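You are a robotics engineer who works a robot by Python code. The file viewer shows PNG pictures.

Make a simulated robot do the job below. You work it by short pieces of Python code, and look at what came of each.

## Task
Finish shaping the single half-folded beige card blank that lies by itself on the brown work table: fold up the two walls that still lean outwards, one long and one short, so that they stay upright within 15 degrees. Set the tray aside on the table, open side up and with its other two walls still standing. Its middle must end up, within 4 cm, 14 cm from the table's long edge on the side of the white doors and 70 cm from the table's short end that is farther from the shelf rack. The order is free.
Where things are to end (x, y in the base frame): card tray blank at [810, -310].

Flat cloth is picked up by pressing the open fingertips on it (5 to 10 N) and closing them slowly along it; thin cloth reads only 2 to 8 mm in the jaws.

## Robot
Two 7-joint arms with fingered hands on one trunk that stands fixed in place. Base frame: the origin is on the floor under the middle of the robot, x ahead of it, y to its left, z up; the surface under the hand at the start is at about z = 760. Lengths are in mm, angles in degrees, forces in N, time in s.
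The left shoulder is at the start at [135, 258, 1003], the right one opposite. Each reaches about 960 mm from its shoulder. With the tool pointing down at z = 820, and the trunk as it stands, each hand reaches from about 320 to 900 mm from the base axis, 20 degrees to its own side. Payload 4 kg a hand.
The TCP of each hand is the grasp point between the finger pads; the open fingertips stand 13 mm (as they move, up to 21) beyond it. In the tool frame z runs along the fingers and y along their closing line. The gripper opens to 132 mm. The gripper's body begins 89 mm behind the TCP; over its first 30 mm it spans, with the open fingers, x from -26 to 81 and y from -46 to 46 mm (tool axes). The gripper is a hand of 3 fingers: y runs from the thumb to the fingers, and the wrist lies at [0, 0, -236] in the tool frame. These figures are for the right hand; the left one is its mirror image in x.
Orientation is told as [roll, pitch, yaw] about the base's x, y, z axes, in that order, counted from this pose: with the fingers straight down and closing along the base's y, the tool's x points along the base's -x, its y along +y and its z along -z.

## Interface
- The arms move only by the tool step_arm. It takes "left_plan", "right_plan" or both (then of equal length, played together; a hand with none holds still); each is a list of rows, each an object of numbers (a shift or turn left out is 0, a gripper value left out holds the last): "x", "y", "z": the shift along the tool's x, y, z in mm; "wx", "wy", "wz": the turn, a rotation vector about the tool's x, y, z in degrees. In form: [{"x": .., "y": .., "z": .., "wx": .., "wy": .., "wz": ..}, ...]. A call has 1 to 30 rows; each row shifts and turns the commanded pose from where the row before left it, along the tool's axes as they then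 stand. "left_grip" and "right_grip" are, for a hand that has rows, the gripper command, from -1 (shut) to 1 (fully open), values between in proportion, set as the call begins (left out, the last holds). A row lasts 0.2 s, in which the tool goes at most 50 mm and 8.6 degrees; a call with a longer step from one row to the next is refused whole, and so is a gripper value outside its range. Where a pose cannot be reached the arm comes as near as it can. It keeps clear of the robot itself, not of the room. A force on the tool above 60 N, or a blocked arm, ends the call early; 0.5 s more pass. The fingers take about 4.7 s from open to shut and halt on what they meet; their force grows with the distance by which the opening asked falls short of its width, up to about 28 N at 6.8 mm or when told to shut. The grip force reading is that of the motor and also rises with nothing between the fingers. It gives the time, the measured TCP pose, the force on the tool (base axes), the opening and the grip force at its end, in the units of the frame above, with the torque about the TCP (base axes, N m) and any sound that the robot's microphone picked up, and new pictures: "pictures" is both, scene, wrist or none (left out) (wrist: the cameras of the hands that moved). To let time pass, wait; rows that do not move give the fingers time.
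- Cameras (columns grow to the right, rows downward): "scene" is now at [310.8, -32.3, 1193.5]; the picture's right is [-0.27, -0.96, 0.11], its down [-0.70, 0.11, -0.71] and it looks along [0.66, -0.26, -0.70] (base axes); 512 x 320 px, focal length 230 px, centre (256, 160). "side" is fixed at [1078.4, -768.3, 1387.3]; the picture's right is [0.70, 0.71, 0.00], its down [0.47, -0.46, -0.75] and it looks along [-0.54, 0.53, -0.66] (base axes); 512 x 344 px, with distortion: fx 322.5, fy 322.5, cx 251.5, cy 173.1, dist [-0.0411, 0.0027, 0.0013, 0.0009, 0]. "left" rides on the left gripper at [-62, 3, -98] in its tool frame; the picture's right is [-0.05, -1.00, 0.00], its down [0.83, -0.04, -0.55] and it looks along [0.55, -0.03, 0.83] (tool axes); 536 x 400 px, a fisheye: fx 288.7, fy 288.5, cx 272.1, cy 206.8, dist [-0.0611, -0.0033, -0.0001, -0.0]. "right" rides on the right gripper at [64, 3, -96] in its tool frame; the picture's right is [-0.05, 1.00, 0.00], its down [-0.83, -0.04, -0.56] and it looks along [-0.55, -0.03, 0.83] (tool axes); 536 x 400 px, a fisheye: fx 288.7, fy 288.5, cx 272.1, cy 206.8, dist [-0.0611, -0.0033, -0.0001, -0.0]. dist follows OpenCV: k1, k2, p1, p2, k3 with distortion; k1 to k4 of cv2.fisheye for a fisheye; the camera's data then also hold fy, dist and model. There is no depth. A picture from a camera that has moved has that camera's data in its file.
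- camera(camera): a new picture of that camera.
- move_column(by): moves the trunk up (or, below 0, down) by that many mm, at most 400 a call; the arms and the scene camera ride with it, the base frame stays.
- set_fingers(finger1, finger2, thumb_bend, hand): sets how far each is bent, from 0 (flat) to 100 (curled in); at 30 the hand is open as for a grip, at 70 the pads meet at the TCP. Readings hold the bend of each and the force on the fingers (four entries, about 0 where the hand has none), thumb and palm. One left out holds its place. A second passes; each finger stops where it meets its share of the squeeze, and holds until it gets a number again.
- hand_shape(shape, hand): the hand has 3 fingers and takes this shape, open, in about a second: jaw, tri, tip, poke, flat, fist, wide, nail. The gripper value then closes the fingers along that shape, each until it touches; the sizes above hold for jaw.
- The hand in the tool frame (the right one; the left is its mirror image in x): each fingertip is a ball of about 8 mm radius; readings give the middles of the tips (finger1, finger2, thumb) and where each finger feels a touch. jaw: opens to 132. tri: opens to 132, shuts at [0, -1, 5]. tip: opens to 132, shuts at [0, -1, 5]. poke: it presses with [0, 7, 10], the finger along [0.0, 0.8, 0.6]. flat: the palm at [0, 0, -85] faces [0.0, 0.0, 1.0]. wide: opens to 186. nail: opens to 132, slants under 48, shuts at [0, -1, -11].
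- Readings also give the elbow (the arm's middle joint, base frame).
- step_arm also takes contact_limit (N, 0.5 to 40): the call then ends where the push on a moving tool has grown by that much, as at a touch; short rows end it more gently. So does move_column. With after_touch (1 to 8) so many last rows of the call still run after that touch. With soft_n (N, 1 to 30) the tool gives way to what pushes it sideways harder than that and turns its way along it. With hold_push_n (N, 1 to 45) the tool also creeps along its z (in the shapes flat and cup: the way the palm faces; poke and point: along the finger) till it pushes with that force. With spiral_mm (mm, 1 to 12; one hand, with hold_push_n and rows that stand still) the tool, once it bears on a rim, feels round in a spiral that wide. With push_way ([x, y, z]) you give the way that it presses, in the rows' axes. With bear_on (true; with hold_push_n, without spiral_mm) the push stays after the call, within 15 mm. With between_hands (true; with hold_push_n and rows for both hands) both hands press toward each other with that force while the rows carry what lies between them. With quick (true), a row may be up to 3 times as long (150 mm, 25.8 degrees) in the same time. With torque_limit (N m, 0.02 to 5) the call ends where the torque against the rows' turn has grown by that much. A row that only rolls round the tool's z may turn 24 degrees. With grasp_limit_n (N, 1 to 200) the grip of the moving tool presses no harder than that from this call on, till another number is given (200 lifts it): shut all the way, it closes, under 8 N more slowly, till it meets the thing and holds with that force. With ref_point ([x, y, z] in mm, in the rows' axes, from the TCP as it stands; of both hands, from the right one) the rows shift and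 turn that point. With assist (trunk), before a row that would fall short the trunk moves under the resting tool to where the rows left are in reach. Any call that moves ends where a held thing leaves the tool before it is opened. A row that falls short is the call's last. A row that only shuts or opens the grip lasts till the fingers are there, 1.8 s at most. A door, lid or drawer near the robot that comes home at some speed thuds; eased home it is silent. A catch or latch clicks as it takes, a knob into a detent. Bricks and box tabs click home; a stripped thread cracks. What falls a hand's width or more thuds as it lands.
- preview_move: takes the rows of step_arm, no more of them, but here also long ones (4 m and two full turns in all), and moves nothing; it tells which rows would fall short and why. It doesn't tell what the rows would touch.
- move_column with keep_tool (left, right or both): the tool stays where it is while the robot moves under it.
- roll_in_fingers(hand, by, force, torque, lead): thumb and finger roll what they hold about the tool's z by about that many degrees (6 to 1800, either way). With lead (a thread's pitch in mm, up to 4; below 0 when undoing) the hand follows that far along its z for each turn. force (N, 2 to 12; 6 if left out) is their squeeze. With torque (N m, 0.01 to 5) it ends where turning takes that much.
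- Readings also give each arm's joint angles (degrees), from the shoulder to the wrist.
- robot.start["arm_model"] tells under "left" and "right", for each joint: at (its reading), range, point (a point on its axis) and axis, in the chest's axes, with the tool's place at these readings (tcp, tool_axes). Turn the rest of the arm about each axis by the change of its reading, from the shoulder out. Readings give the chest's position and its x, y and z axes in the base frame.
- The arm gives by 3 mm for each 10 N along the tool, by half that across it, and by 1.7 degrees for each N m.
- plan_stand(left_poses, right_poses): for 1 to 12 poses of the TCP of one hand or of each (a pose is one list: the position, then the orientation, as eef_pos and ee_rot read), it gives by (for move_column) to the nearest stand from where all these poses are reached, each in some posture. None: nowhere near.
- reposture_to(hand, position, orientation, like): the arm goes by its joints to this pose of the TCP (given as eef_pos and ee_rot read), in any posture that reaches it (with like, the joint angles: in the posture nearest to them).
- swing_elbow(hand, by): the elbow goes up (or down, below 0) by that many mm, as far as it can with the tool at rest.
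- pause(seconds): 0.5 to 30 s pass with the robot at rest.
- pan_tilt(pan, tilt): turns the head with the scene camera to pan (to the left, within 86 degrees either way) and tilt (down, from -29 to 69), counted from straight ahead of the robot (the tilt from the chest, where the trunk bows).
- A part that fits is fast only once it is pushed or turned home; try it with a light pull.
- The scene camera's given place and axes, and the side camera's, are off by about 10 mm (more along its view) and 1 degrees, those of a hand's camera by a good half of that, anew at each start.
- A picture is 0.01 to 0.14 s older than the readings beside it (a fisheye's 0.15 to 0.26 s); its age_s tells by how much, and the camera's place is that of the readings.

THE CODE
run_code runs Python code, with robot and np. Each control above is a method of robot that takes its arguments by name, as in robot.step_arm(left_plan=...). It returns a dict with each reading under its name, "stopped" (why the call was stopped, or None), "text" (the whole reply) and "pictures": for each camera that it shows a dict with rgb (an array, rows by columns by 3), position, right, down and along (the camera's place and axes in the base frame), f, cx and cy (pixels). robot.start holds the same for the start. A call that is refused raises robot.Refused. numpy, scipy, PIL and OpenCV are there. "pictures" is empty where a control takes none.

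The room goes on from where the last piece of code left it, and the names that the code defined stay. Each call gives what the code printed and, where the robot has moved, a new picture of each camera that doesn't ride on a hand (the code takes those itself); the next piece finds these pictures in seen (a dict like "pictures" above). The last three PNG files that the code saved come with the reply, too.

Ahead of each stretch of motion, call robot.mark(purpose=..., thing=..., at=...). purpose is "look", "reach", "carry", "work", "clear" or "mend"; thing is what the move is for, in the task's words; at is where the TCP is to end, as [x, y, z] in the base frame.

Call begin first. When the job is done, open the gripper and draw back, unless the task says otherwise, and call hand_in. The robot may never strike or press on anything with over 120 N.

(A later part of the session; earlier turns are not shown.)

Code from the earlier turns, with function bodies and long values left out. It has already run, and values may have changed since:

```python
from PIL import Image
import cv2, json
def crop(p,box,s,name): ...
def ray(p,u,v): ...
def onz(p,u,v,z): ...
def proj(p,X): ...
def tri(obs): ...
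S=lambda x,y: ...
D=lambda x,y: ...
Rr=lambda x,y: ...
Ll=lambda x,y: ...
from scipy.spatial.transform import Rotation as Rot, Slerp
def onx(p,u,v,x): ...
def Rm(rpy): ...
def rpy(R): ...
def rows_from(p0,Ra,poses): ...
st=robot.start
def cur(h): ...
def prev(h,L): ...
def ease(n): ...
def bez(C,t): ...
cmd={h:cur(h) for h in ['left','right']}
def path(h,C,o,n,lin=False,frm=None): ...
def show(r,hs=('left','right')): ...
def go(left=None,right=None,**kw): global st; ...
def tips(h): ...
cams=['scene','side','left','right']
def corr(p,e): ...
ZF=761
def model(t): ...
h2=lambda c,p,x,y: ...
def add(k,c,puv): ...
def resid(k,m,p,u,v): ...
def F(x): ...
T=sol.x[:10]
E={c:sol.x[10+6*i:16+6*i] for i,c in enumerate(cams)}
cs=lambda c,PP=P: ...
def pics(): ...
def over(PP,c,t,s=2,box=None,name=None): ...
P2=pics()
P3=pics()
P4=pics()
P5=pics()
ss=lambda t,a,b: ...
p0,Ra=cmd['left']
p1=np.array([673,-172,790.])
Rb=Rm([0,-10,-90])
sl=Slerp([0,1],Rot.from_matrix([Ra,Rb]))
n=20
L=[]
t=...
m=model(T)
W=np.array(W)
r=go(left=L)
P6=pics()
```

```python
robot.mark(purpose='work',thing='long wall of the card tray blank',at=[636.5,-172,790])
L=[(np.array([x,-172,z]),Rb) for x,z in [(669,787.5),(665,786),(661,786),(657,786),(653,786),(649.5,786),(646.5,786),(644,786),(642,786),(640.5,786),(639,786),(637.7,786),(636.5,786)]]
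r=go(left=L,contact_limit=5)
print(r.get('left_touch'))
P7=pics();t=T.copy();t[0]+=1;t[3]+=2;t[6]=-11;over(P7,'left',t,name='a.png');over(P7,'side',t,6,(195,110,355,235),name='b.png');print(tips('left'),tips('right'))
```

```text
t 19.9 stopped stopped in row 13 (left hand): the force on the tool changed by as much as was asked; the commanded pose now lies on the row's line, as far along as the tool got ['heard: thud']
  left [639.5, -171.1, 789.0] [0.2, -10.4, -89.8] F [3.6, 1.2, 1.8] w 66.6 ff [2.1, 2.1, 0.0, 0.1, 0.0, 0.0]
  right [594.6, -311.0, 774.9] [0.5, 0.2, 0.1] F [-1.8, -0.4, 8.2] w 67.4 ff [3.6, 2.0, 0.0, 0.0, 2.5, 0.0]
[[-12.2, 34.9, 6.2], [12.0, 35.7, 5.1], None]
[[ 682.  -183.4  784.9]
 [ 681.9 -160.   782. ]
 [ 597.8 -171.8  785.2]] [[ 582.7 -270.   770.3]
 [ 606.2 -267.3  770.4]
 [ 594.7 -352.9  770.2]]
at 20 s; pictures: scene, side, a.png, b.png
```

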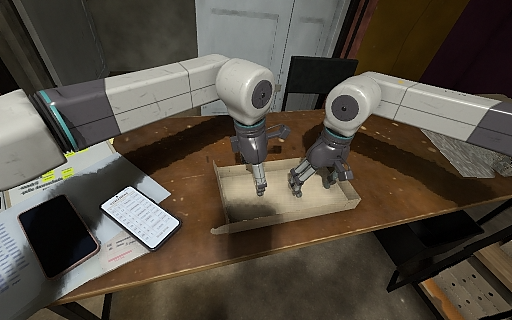

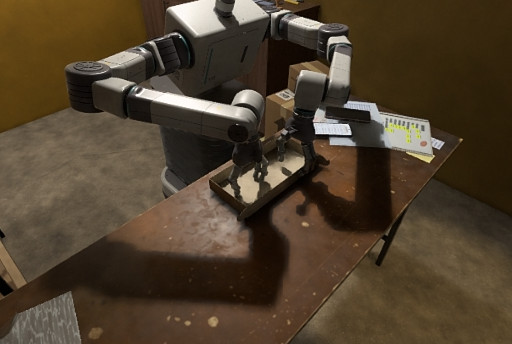

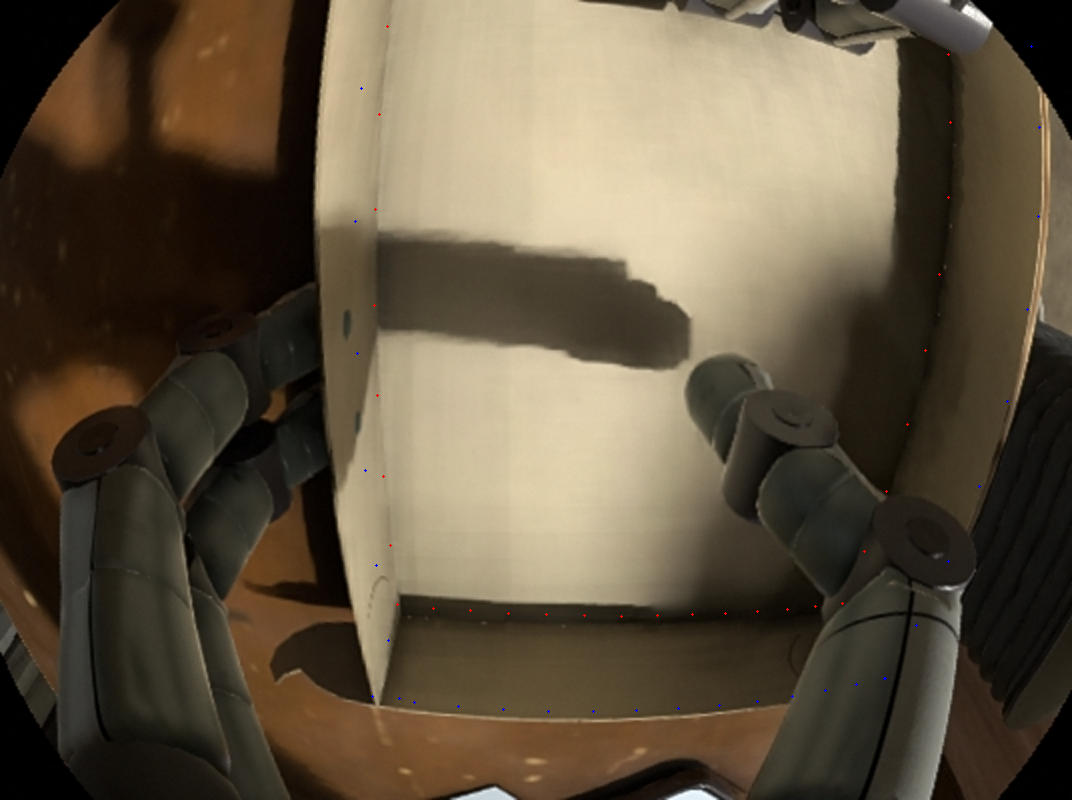

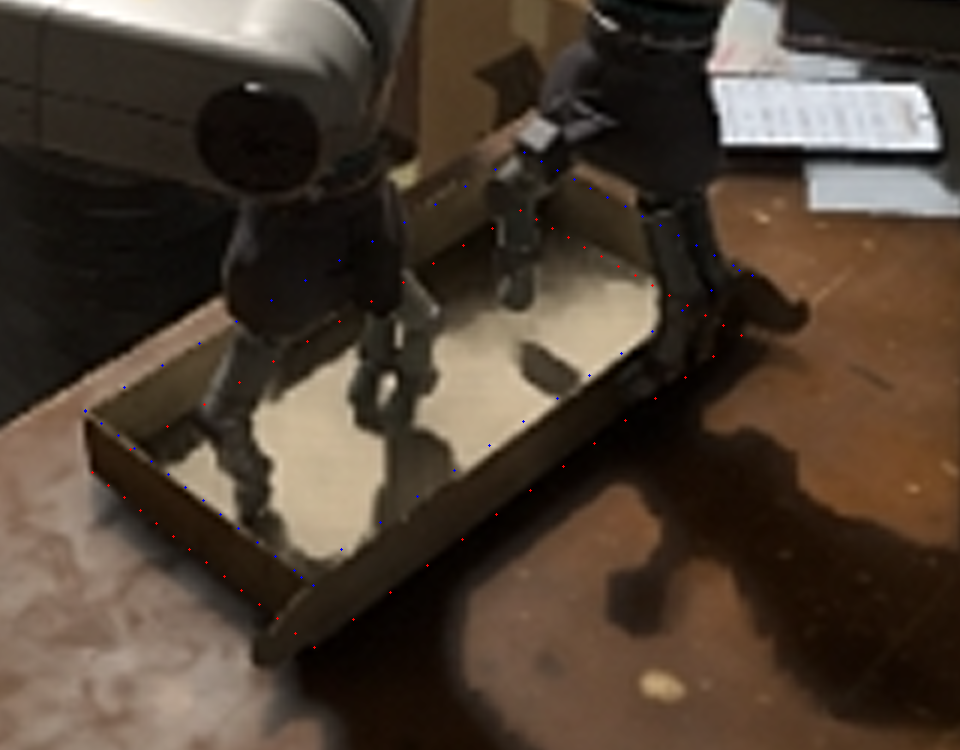

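```python
robot.mark(purpose='clear',thing='long wall of the card tray blank',at=[660,-171,793])
r=go(left=path('left',[[660,-171,793]],None,5))
print(r.get('left_touch'))
P8=pics();t[6]=0;over(P8,'left',t,name='a.png');over(P8,'side',t,6,(195,110,355,235),name='b.png');over(P8,'right',t,name='c.png');print(tips('left'),tips('right'))
```

```text
t 21.4 stopped None []
  left [657.5, -172.6, 791.9] [0.1, -10.4, -89.9] F [-0.5, 0.3, 0.0] w 64.9 ff [0.0, 0.1, 0.0, 0.0, 0.0, 0.0]
  right [595.8, -311.8, 774.7] [0.5, 0.1, 0.1] F [-1.7, 0.8, 7.9] w 66.1 ff [5.6, 0.0, 0.1, 0.0, 2.0, 0.1]
None
[[ 696.9 -184.5  788.7]
 [ 698.3 -160.6  784.5]
 [ 615.8 -173.3  788.2]] [[ 583.9 -270.8  770.1]
 [ 607.9 -270.   770.9]
 [ 595.9 -353.7  770. ]]
at 21 s; pictures: scene, side, a.png, b.png, c.png
```

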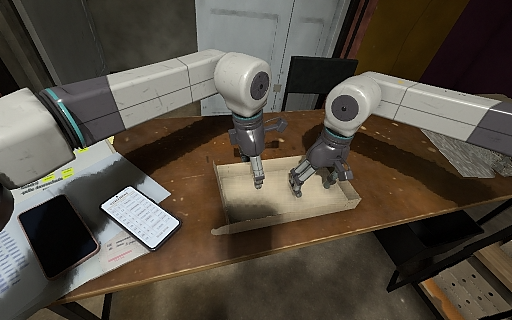

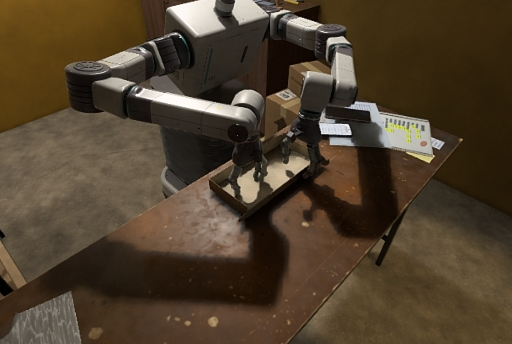

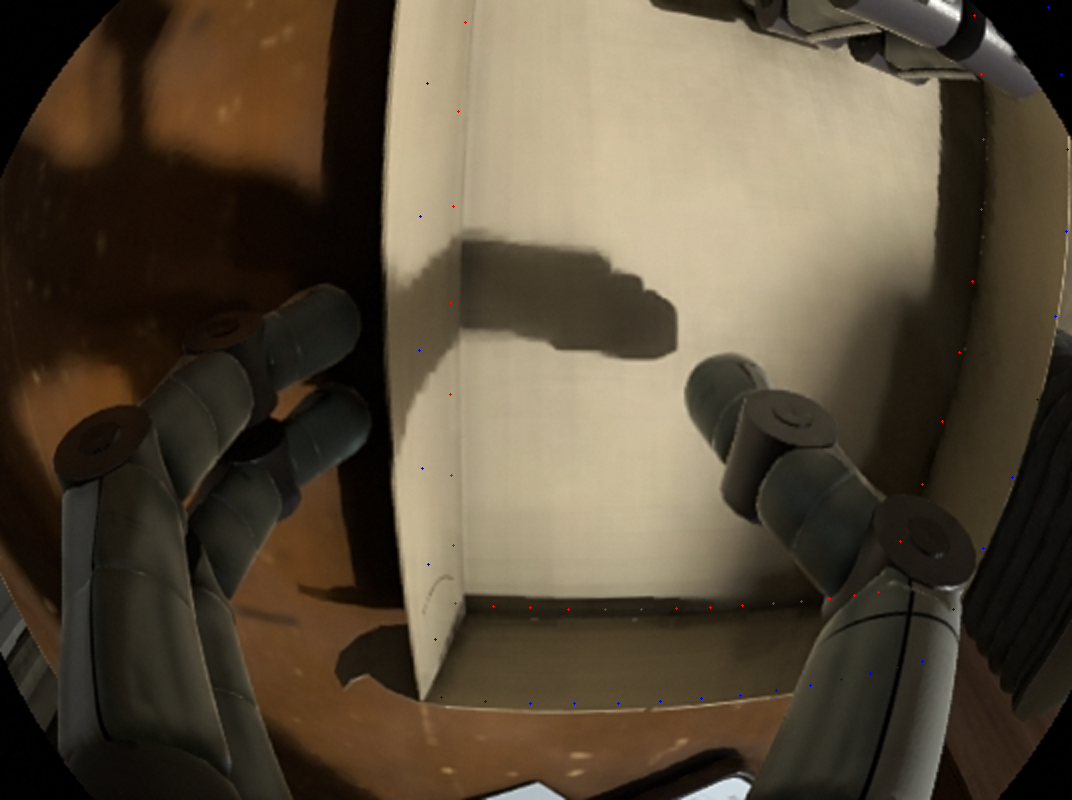

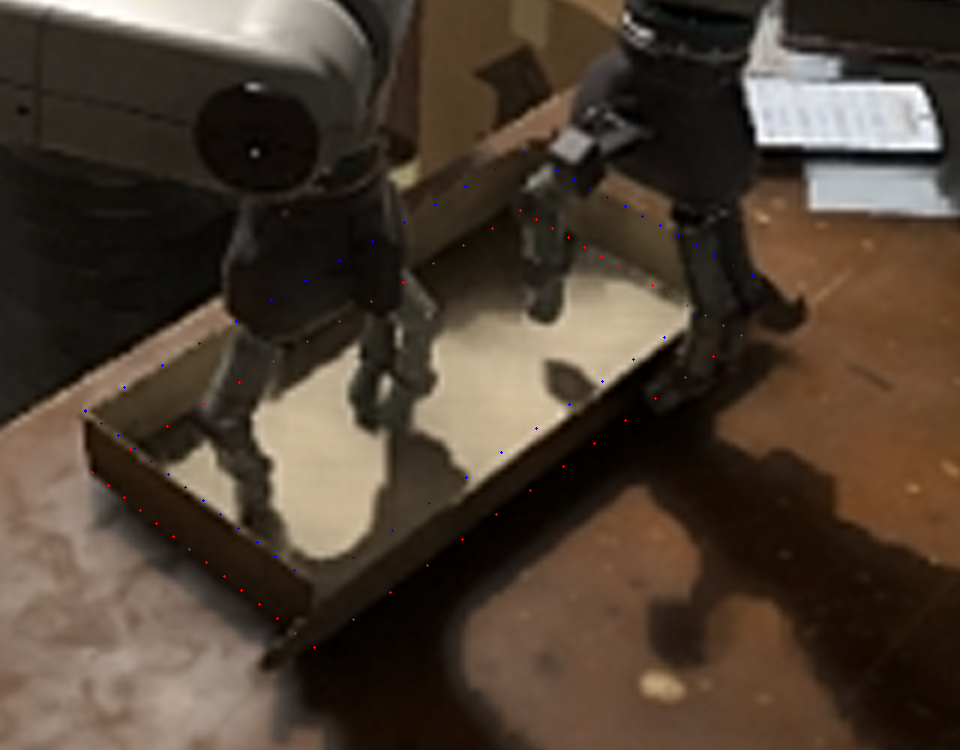

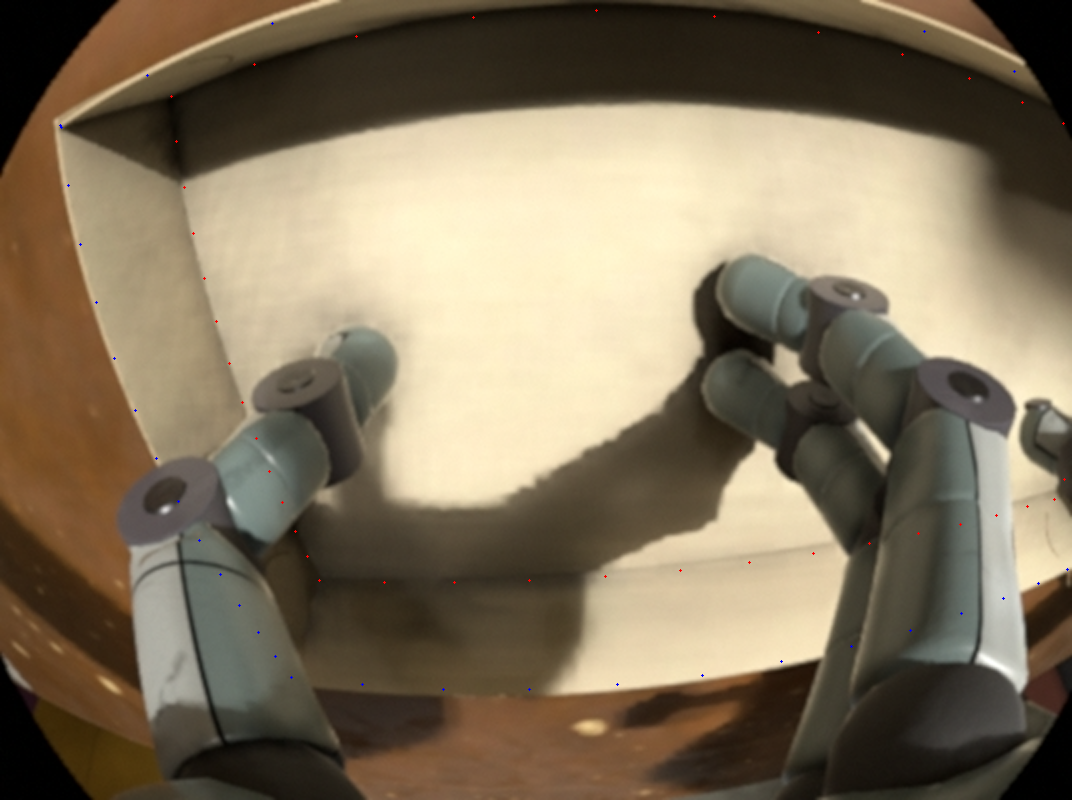

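```python
def wallang(p,crease,top,axis):
    p=corr(p,E['left']);c=onz(p,crease[0]/2-.25,crease[1]/2-.25,ZF);a=0
    for i in range(5):
        q=onz(p,top[0]/2-.25,top[1]/2-.25,ZF+39*np.cos(a));a=np.arcsin((q[axis]-c[axis])/39)
    return c.round(1),q.round(1),round(np.degrees(a),1)
print('initial',wallang(P6['left'],(514,340),(391,340),0),'pushed',wallang(P7['left'],(377,330),(320,330),0),'released',wallang(P8['left'],(461,340),(386,340),0))
robot.mark(purpose='work',thing='card tray blank (hold its floor down)',at=[595,-312,773])
go(right=[cmd['right']]*3,hold_push_n=13,bear_on=True)
robot.mark(purpose='work',thing='long wall of the card tray blank',at=[631,-174,796])
off=cmd['left'][0]-cur('left')[0];print(off)
Rc=cmd['left'][1]
L=[(np.array([x,-174,z])+off,Rc) for x,z in [(654,794.5),(650,795.5),(646,795.5),(642.5,795.5),(639.5,795.5),(637,795.5),(634.5,795.5),(632.5,795.5),(631,795.5)]]
r=go(left=L,contact_limit=8)
print(r.get('left_touch'))
P9=pics();t=T.copy();t[6]=-11;over(P9,'left',t,name='a.png');over(P9,'side',t,6,(195,110,355,235),name='b.png');print(tips('left'),tips('right'))
```

```text
initial (array([ 677.4, -172.6,  761. ]), array([ 700.7, -180.6,  792.3]), np.float64(36.6)) pushed (array([ 676.9, -175.4,  761. ]), array([ 676.8, -185.9,  800. ]), np.float64(-0.2)) released (array([ 674.7, -172.4,  761. ]), array([ 683.9, -182.9,  798.9]), np.float64(13.6))
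t 22.4 stopped None []
  left [658.3, -171.6, 791.2] [0.2, -10.4, -89.9] F [0.9, 0.5, 0.0] w 64.9 ff [0.0, 0.0, 0.0, 0.0, 0.1, 0.0]
  right [595.9, -311.4, 774.4] [0.4, 0.0, 0.1] F [-0.8, -0.3, 14.8] w 65.9 ff [5.8, 3.5, 0.1, 0.1, 4.4, 0.0]
[1.7 0.6 1.8]
t 24.8 stopped None ['heard: thud']
  left [632.7, -174.1, 795.8] [0.2, -10.3, -89.6] F [6.6, 1.9, -0.4] w 68.5 ff [3.0, 2.8, 0.1, 0.0, 0.0, 0.0]
  right [595.1, -312.1, 775.7] [0.5, 0.1, 0.2] F [-3.5, -2.0, 11.8] w 66.7 ff [4.6, 3.5, 0.0, 0.0, 3.7, 0.1]
[[-11.5, 37.7, 5.4], [10.4, 37.6, 4.8], None]
[[ 677.6 -185.8  793.1]
 [ 676.2 -163.   788.8]
 [ 591.  -175.   792. ]] [[ 583.1 -271.1  771.1]
 [ 606.5 -269.8  771.4]
 [ 595.2 -354.   771. ]]
at 25 s; pictures: scene, side, a.png, b.png
```

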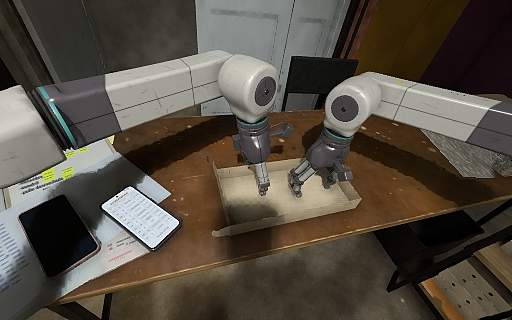

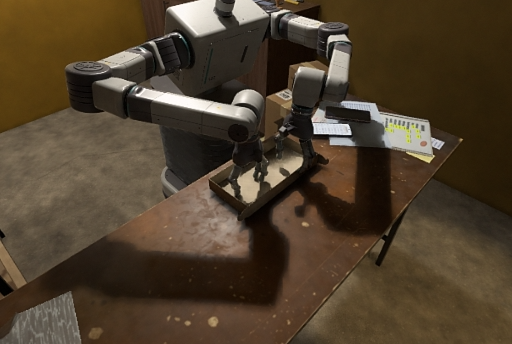

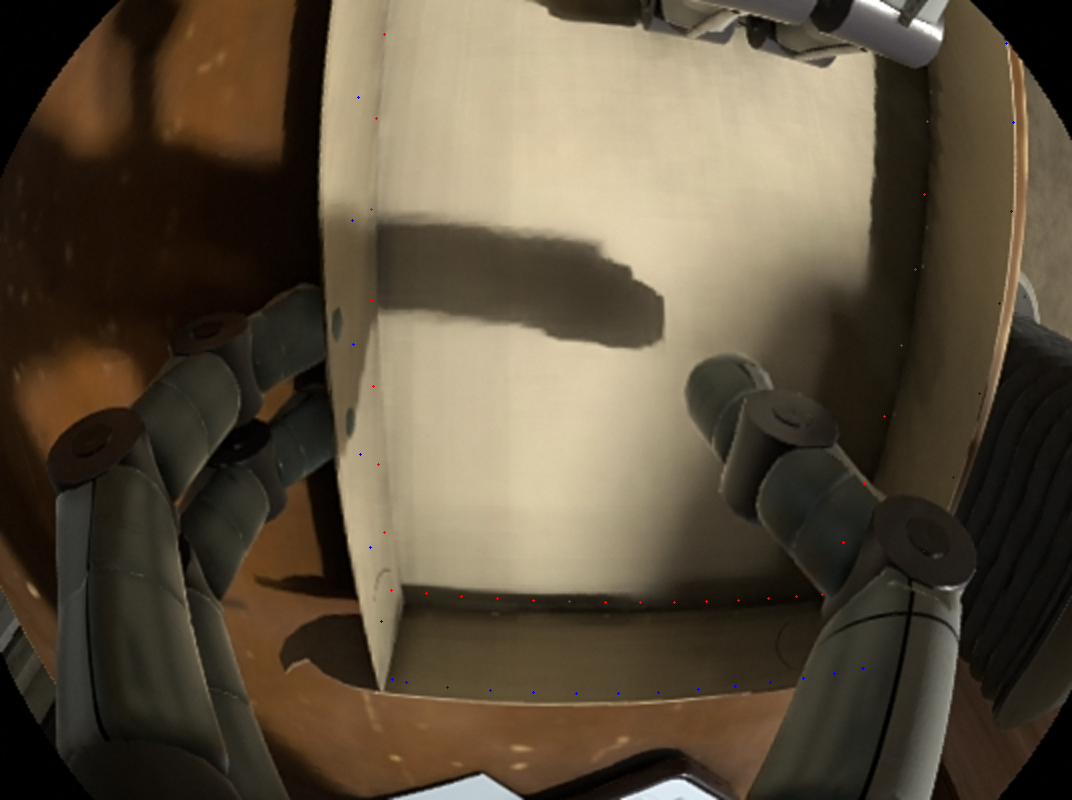

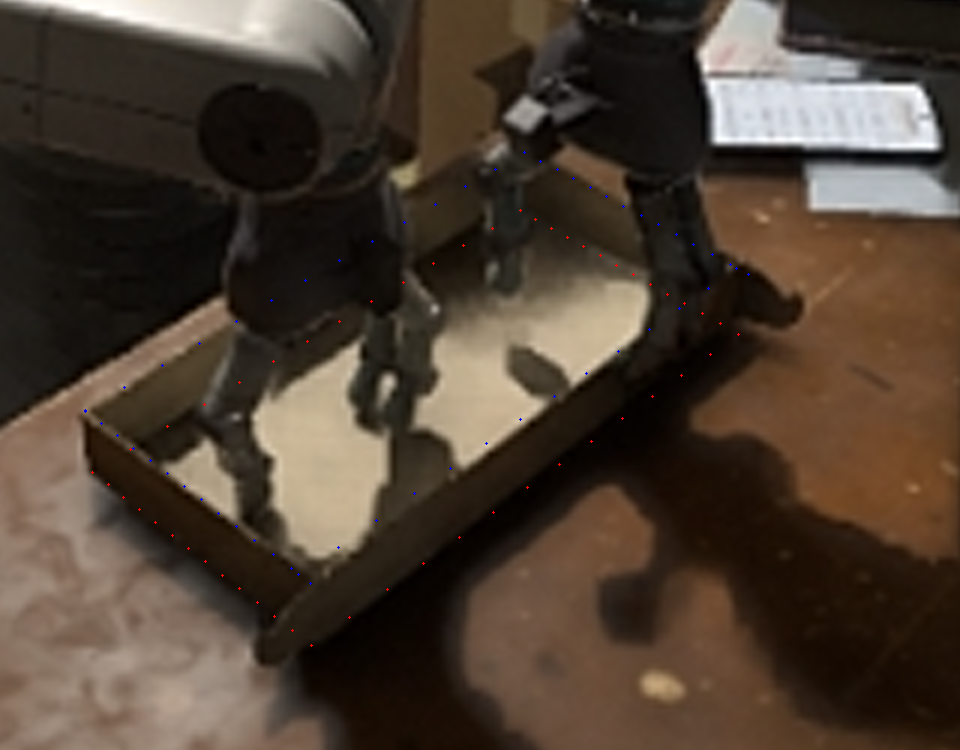

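```python
def avg(c,n=6):
    ps=[robot.camera(camera=c)['pictures'][c] for i in range(n)]
    p=dict(ps[-1]);p['rgb']=np.mean([q['rgb'].astype(float) for q in ps],0).round().astype(np.uint8);return p
def z(p,box,s,g=0.6):
    a=(255*(p['rgb'][box[1]:box[3],box[0]:box[2]]/255.)**g).astype(np.uint8)
    return cv2.resize(a,None,fx=s,fy=s,interpolation=cv2.INTER_CUBIC)
A9={c:avg(c) for c in cams}
bx=(125,270,265,370)
Image.fromarray(np.vstack([np.hstack([z(P6['left'],(165,270,305,370),5),z(P7['left'],bx,5)]),np.hstack([z(P8['left'],(145,270,285,370),5),z(A9['left'],bx,5)])])).save('a.png')
bx=(228,192,268,230)
Image.fromarray(np.vstack([np.hstack([z(q['side'],bx,9) for q in (P6,P7,P8,A9)]),np.hstack([z(q['side'],(300,138,340,176),9) for q in (P2,P3,P4,P5)]),np.hstack([z(q['side'],(300,138,340,176),9) for q in (P6,P7,P8,A9)])])).save('b.png')
Image.fromarray(z(A9['right'],(0,0,536,400),2,.8)).save('c.png')
print(wallang(P9['left'],(378,330),(327,330),0))
```

```text
(array([ 673.6, -173.8,  761. ]), array([ 673.1, -184.4,  800. ]), np.float64(-0.7))
at 25 s; pictures: a.png, b.png, c.png
```

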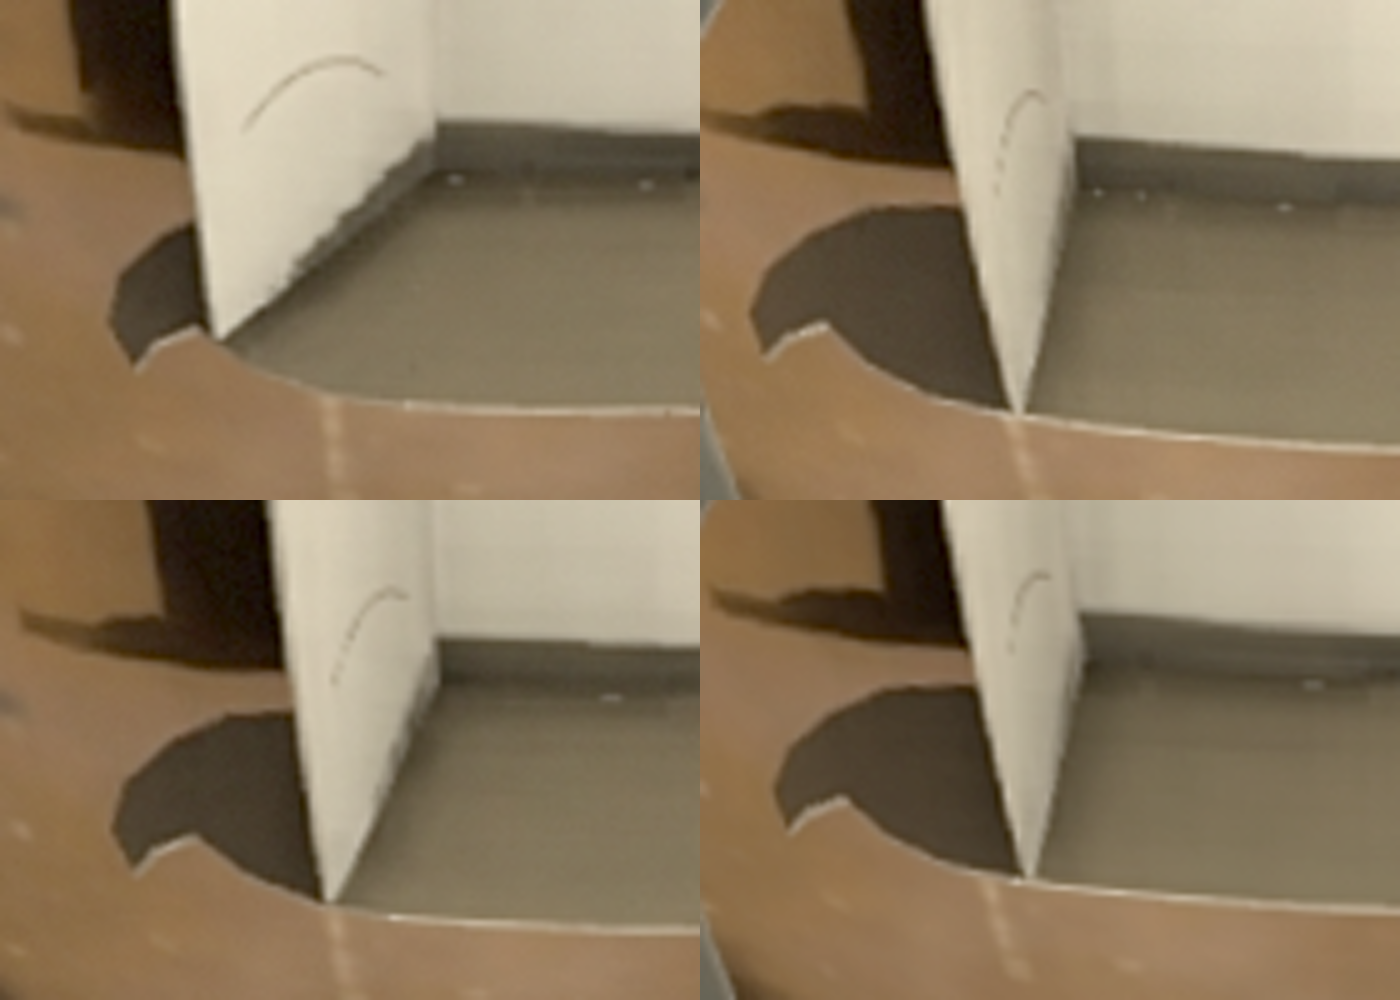

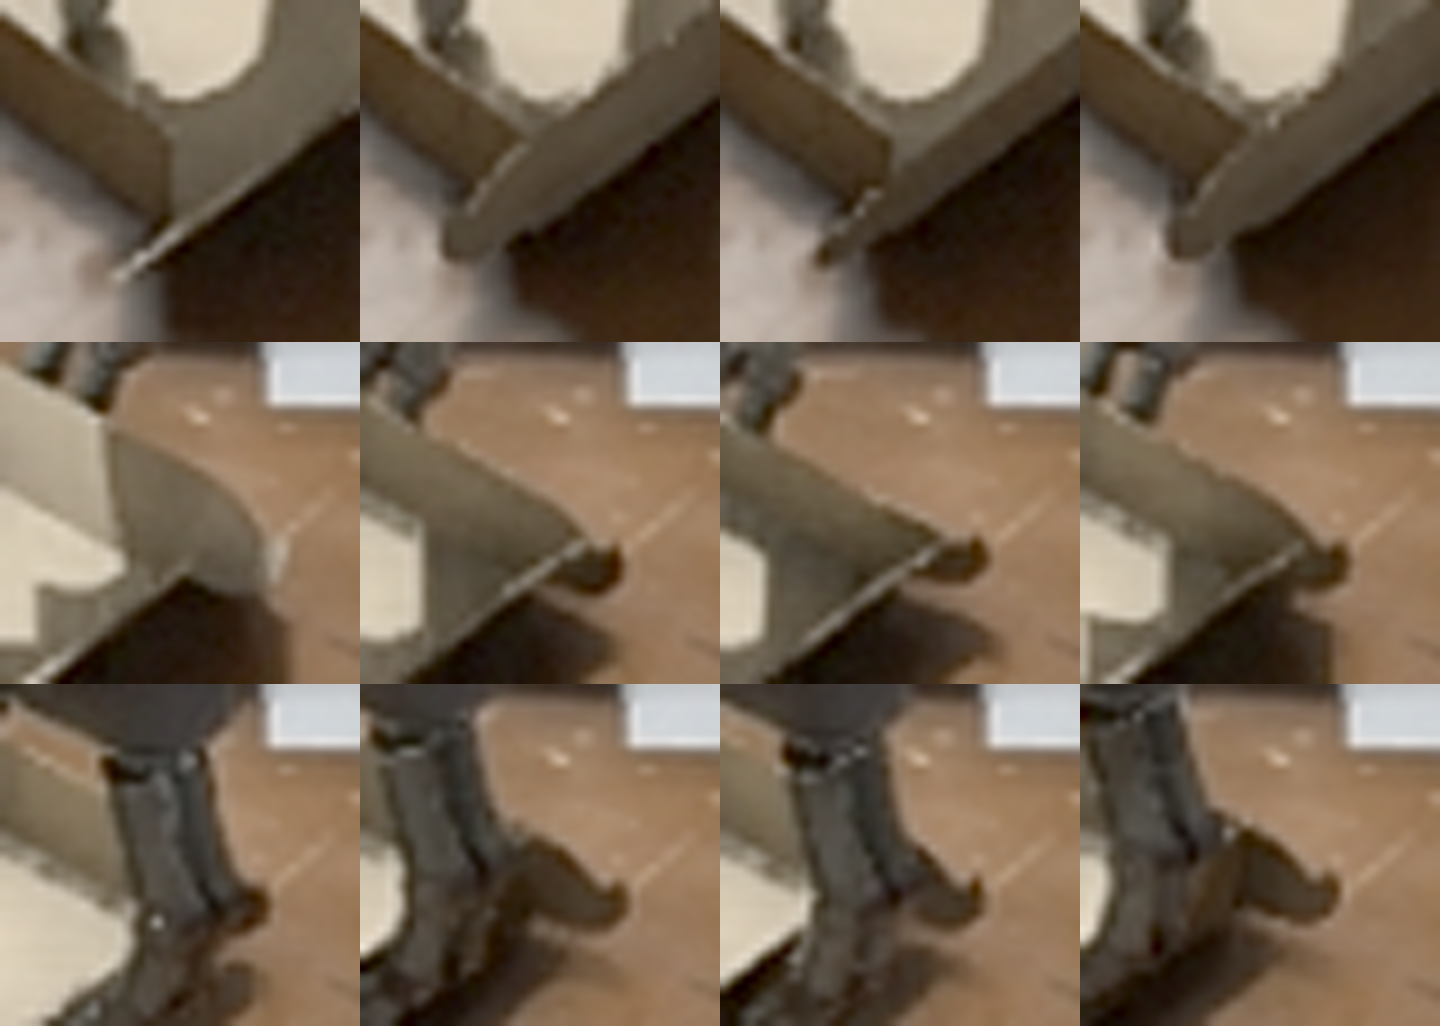

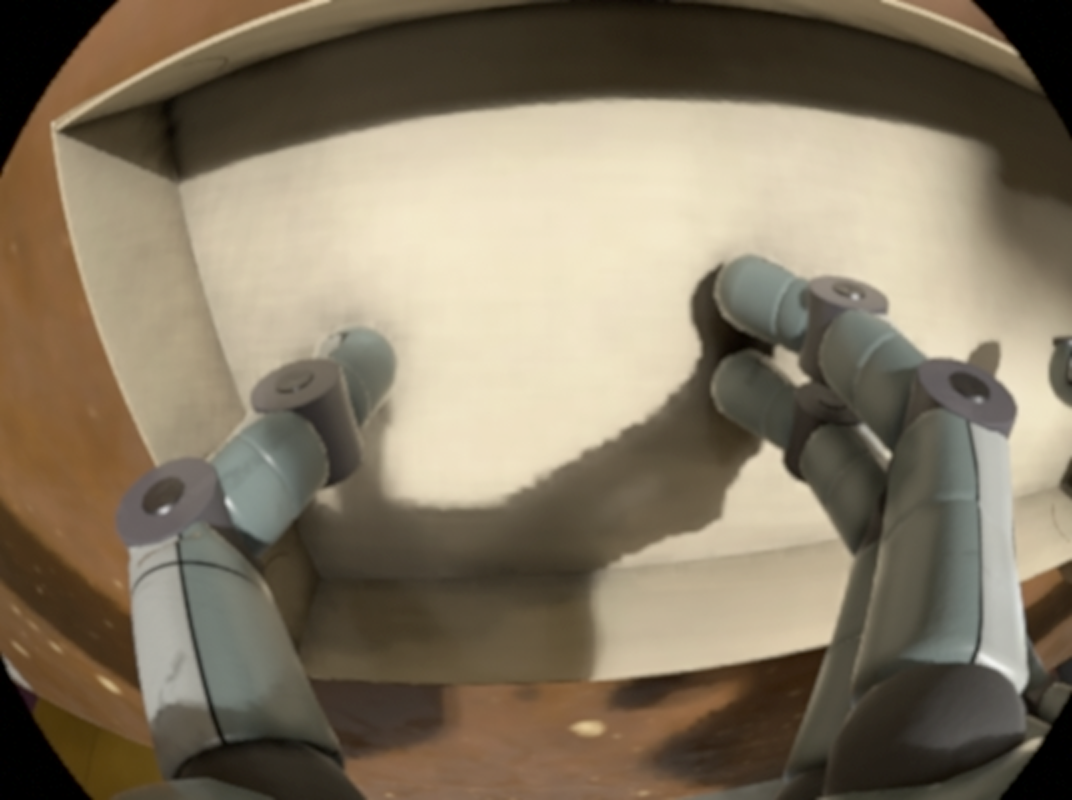

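```python
print('short',wallang(P2['left'],(518,330),(387,330),1),wallang(P3['left'],(391,330),(333,330),1),wallang(P4['left'],(367,330),(346,330),1),wallang(P5['left'],(448,330),(412,330),1))
robot.mark(purpose='work',thing='long wall of the card tray blank',at=[632,-174,796])
st=robot.pause(seconds=6);show(st);print(st.get('left_mean force'),st.get('right_mean force'))
A10={c:avg(c) for c in cams}
Image.fromarray(np.hstack([z(A9['left'],(120,0,260,400),3),z(A10['left'],(120,0,260,400),3)])).save('a.png')
Image.fromarray(np.hstack([z(q['side'],(228,192,268,230),12) for q in (A9,A10)])).save('b.png')
```

```text
short (array([600.8, -88.2, 761. ]), array([614.5, -64.2, 791.8]), np.float64(37.9)) (array([597.7, -88.1, 761. ]), array([616.4, -87.9, 800. ]), np.float64(0.3)) (array([597.8, -87. , 761. ]), array([616.2, -95.3, 799.1]), np.float64(-12.2)) (array([596. , -88.3, 761. ]), array([614.5, -87.8, 800. ]), np.float64(0.7))
t 30.8 stopped None []
  left [633.3, -172.4, 796.8] [0.3, -10.2, -89.8] F [3.9, 0.7, -0.6] w 65.4 ff [2.8, 1.1, 0.0, 0.0, 0.1, 0.1]
  right [595.3, -311.8, 775.9] [0.4, 0.0, 0.2] F [-1.3, 0.2, 12.6] w 65.6 ff [5.7, 1.8, 0.0, 0.1, 5.9, 0.0]
[4.79, 1.67, -0.89] [-3.09, -0.11, 12.34]
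at 31 s; pictures: scene, side, a.png, b.png
```

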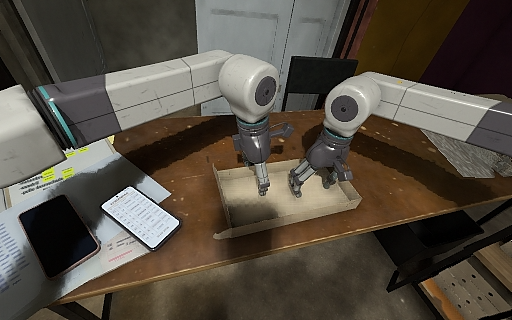

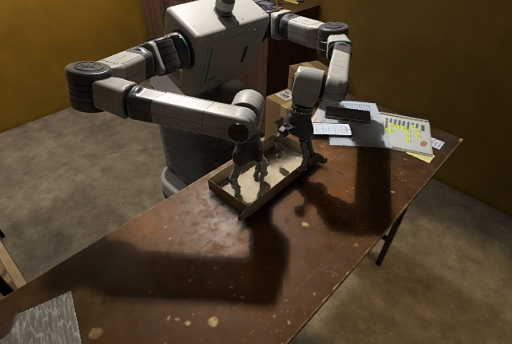

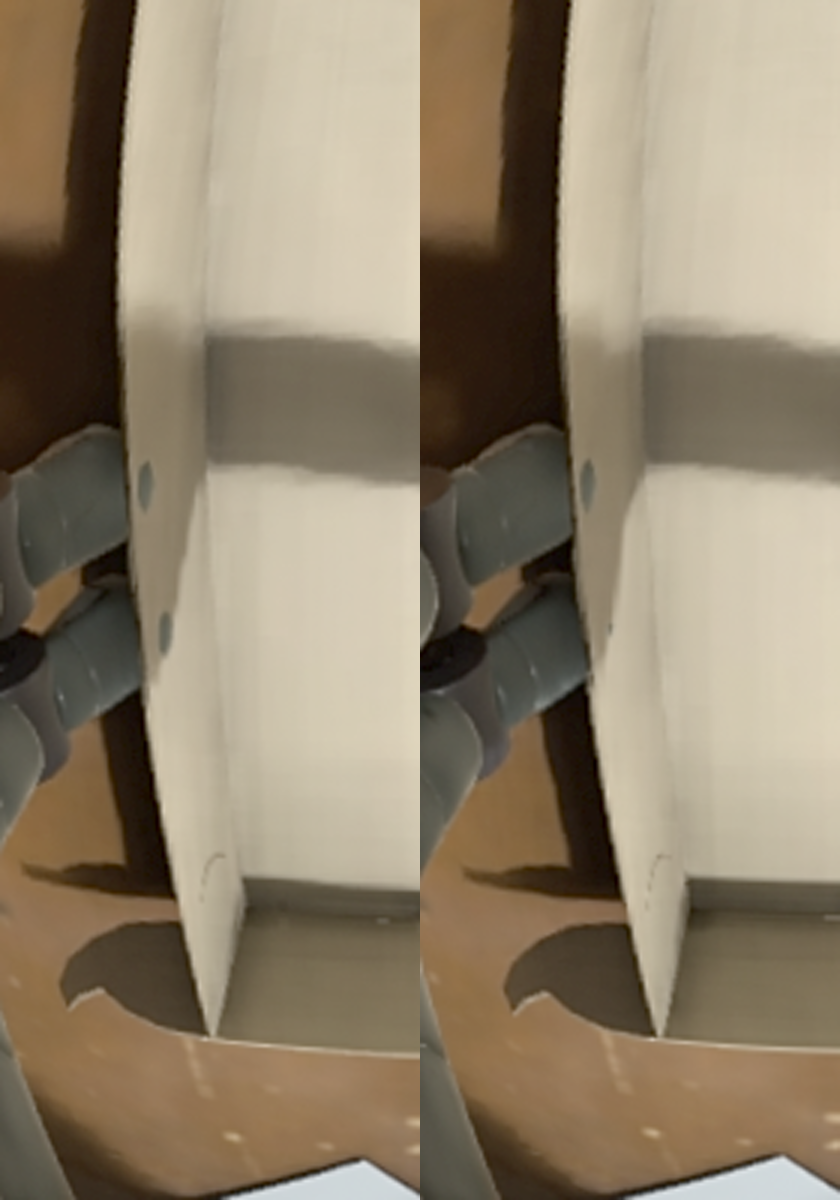

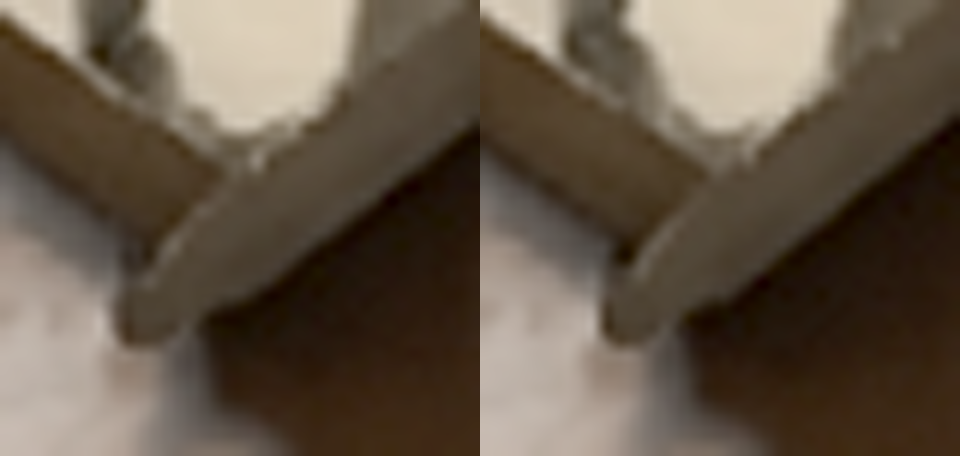

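```python
robot.mark(purpose='clear',thing='long wall of the card tray blank',at=[652,-173,797])
r=go(left=path('left',[cmd['left'][0]+[20,0,0]],None,5))
A11={c:avg(c) for c in cams}
Image.fromarray(z(A11['left'],(0,0,536,400),2,.8)).save('a.png')
Image.fromarray(np.hstack([z(A10['left'],(130,260,270,370),5),z(A11['left'],(140,260,280,370),5)])).save('b.png')
Image.fromarray(z(A11['side'],(195,110,355,235),6)).save('c.png')
for nm,q in [('P7',P7),('P8',P8),('A9',A9),('A10',A10),('A11',A11)]:
    g=q['left']['rgb'][78:83].astype(float).mean((0,2))
    d=np.diff(g);i=150+np.argmax(d[150:230]);w=np.clip(d[i-2:i+3],0,None);u=(np.arange(i-2,i+3)+.5)@w/w.sum()
    j=i+15+np.argmin(g[i+15:i+50]);print(nm,u.round(1),j,g[j-5:j+6].round(), wallang(q['left'],(2*j+.5,160.5),(2*u+.5,160.5),0))
```

```text
t 32.2 stopped None []
  left [649.8, -175.7, 797.0] [0.0, -10.2, -90.0] F [-0.2, 0.2, 0.1] w 65.3 ff [0.0, 0.0, 0.0, 0.0, 0.0, 0.0]
  right [595.4, -311.8, 775.7] [0.5, 0.0, 0.2] F [-1.5, 1.9, 12.2] w 65.6 ff [5.2, 3.2, 0.1, 0.0, 4.4, 0.0]
P7 157.5 189 [149. 149. 152. 152. 147. 145. 156. 159. 158. 155. 156.] (array([ 676.9, -217.1,  761. ]), array([ 677.5, -216.3,  800. ]), np.float64(0.8))
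P8 191.8 232 [151. 152. 154. 152. 146. 146. 161. 162. 159. 158. 156.] (array([ 675.3, -216.4,  761. ]), array([ 684.5, -215.2,  798.9]), np.float64(13.7))
A9 159.4 184 [141. 140. 139. 138. 137. 134. 134. 136. 136. 136. 138.] (array([ 676.7, -217.8,  761. ]), array([ 674.6, -216.9,  799.9]), np.float64(-3.0))
A10 165.8 193 [140. 139. 138. 137. 134. 131. 138. 145. 147. 146. 146.] (array([ 670.1, -218.8,  761. ]), array([ 670.3, -218.1,  800. ]), np.float64(0.3))
A11 187.6 227 [161. 162. 164. 162. 157. 152. 157. 159. 161. 163. 165.] (array([ 671.8, -219.8,  761. ]), array([ 680.9, -218.8,  798.9]), np.float64(13.4))
at 32 s; pictures: scene, side, a.png, b.png, c.png
```

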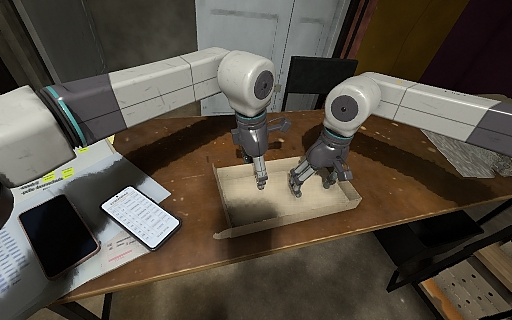

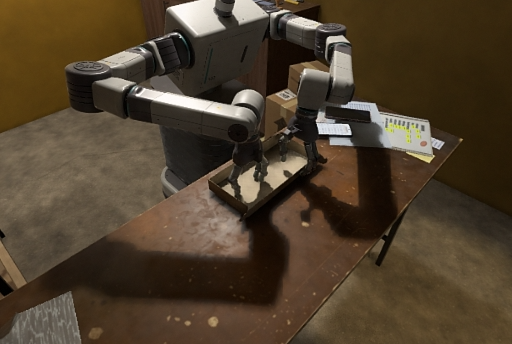

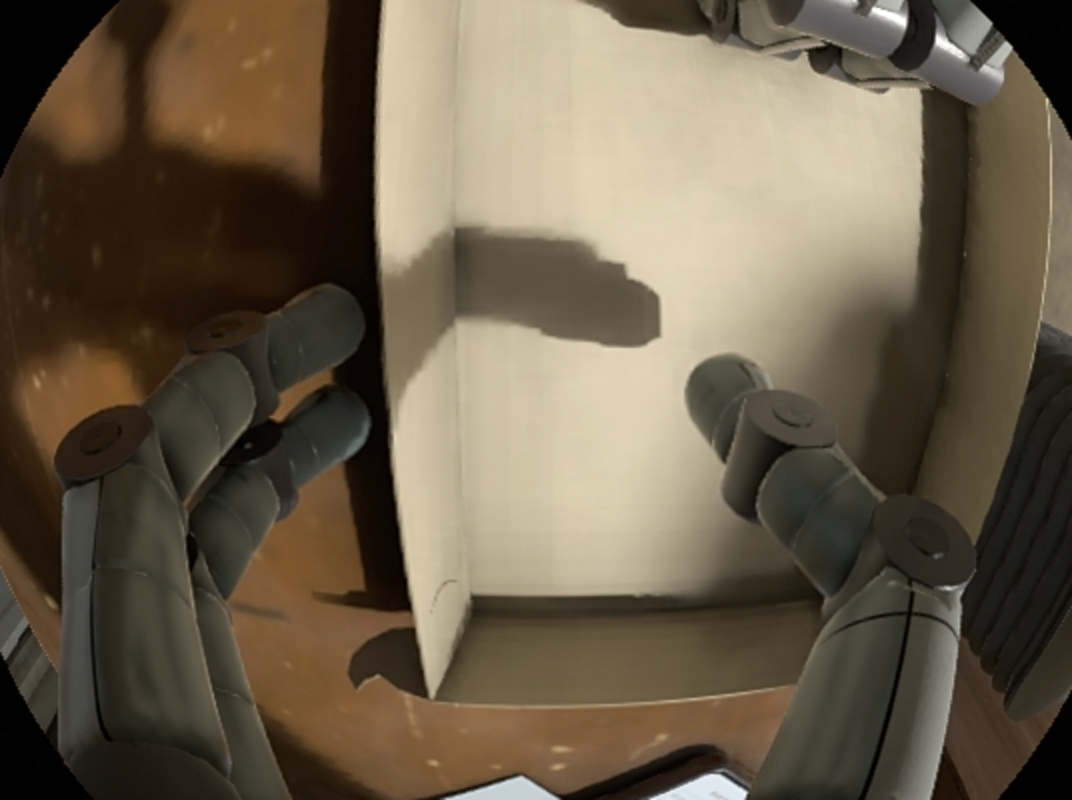

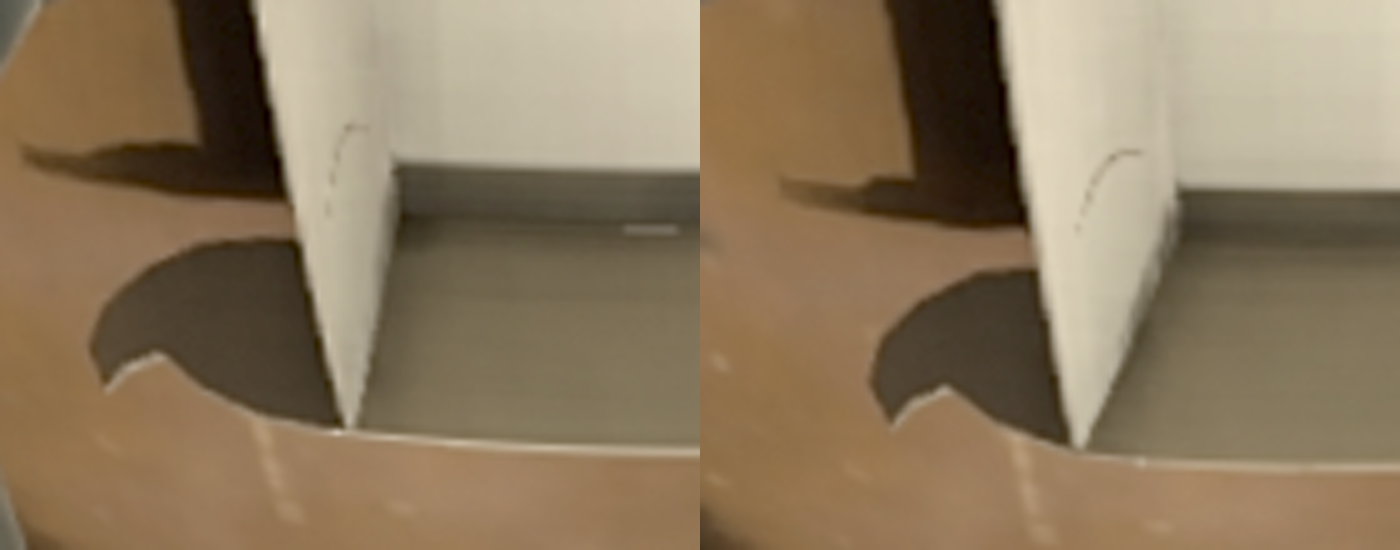

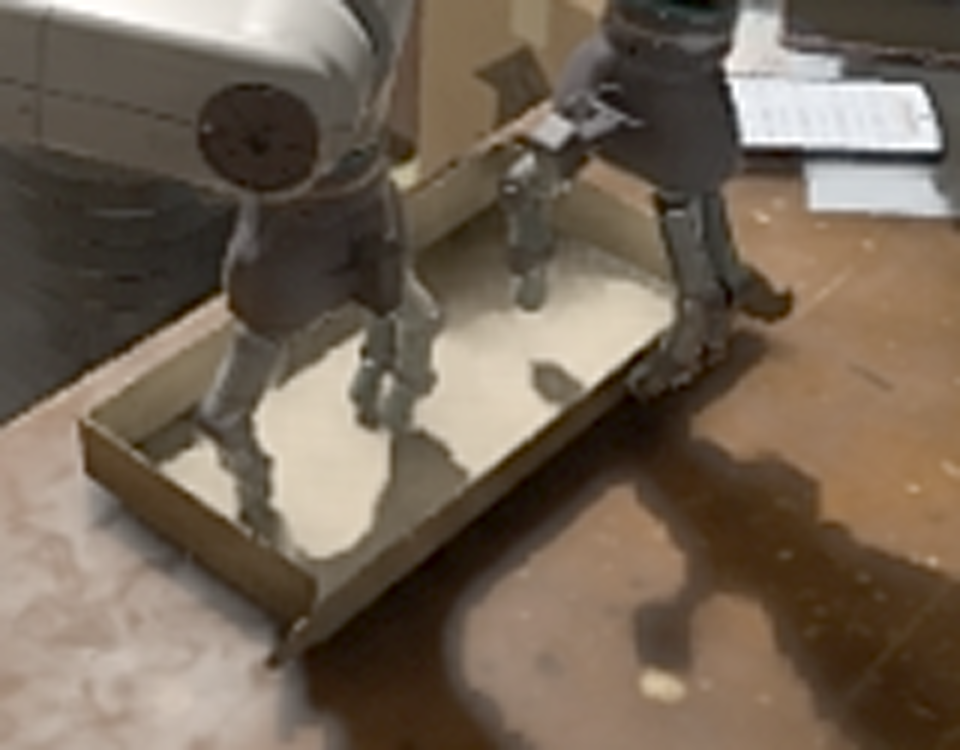

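```python
def edge_angle(p,cc,tc,c2):
    p=corr(p,E['left']);c=onz(p,*cc,ZF);b=onz(p,*c2,ZF);ey=(c-b)/np.linalg.norm(c-b);ex=np.cross(ey,[0,0,1])
    o,d=ray(p,*tc);q=o+d*((c-o)@ey)/(d@ey);v=q-c
    return 'corner',c.round(1),'yaw',round(np.degrees(np.arctan2(-ey[0],ey[1])),1),'H',round(np.linalg.norm(v),1),'lean',round(np.degrees(np.arctan2(v@ex,v[2])),1)
print(edge_angle(A11['left'],(235.6,308.2),(216.0,349.8),(227,80)))
print(edge_angle(A10['left'],(209.6,302.4),(200.0,346.0),(193,80)))
print(edge_angle(P6['left'],(165+437/5-.4,270+171/5-.4),(165+220/5-.4,270+344/5-.4),(259.5,80)))
Image.fromarray(np.hstack([z(A10['left'],(180,285,225,355),14),z(A11['left'],(200,285,245,355),14)])).save('a.png')
Image.fromarray(z(A11['right'],(0,0,536,400),2,.8)).save('b.png')
Image.fromarray(z(A11['scene'],(190,130,380,250),6,.8)).save('c.png')
```

```text
('corner', array([666.6, -79.9, 761. ]), 'yaw', np.float64(2.1), 'H', np.float64(38.6), 'lean', np.float64(12.7))
('corner', array([664.7, -81.9, 761. ]), 'yaw', np.float64(2.3), 'H', np.float64(39.1), 'lean', np.float64(-0.2))
('corner', array([677.5, -85.2, 761. ]), 'yaw', np.float64(0.3), 'H', np.float64(40.0), 'lean', np.float64(35.5))
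at 32 s; pictures: a.png, b.png, c.png
```

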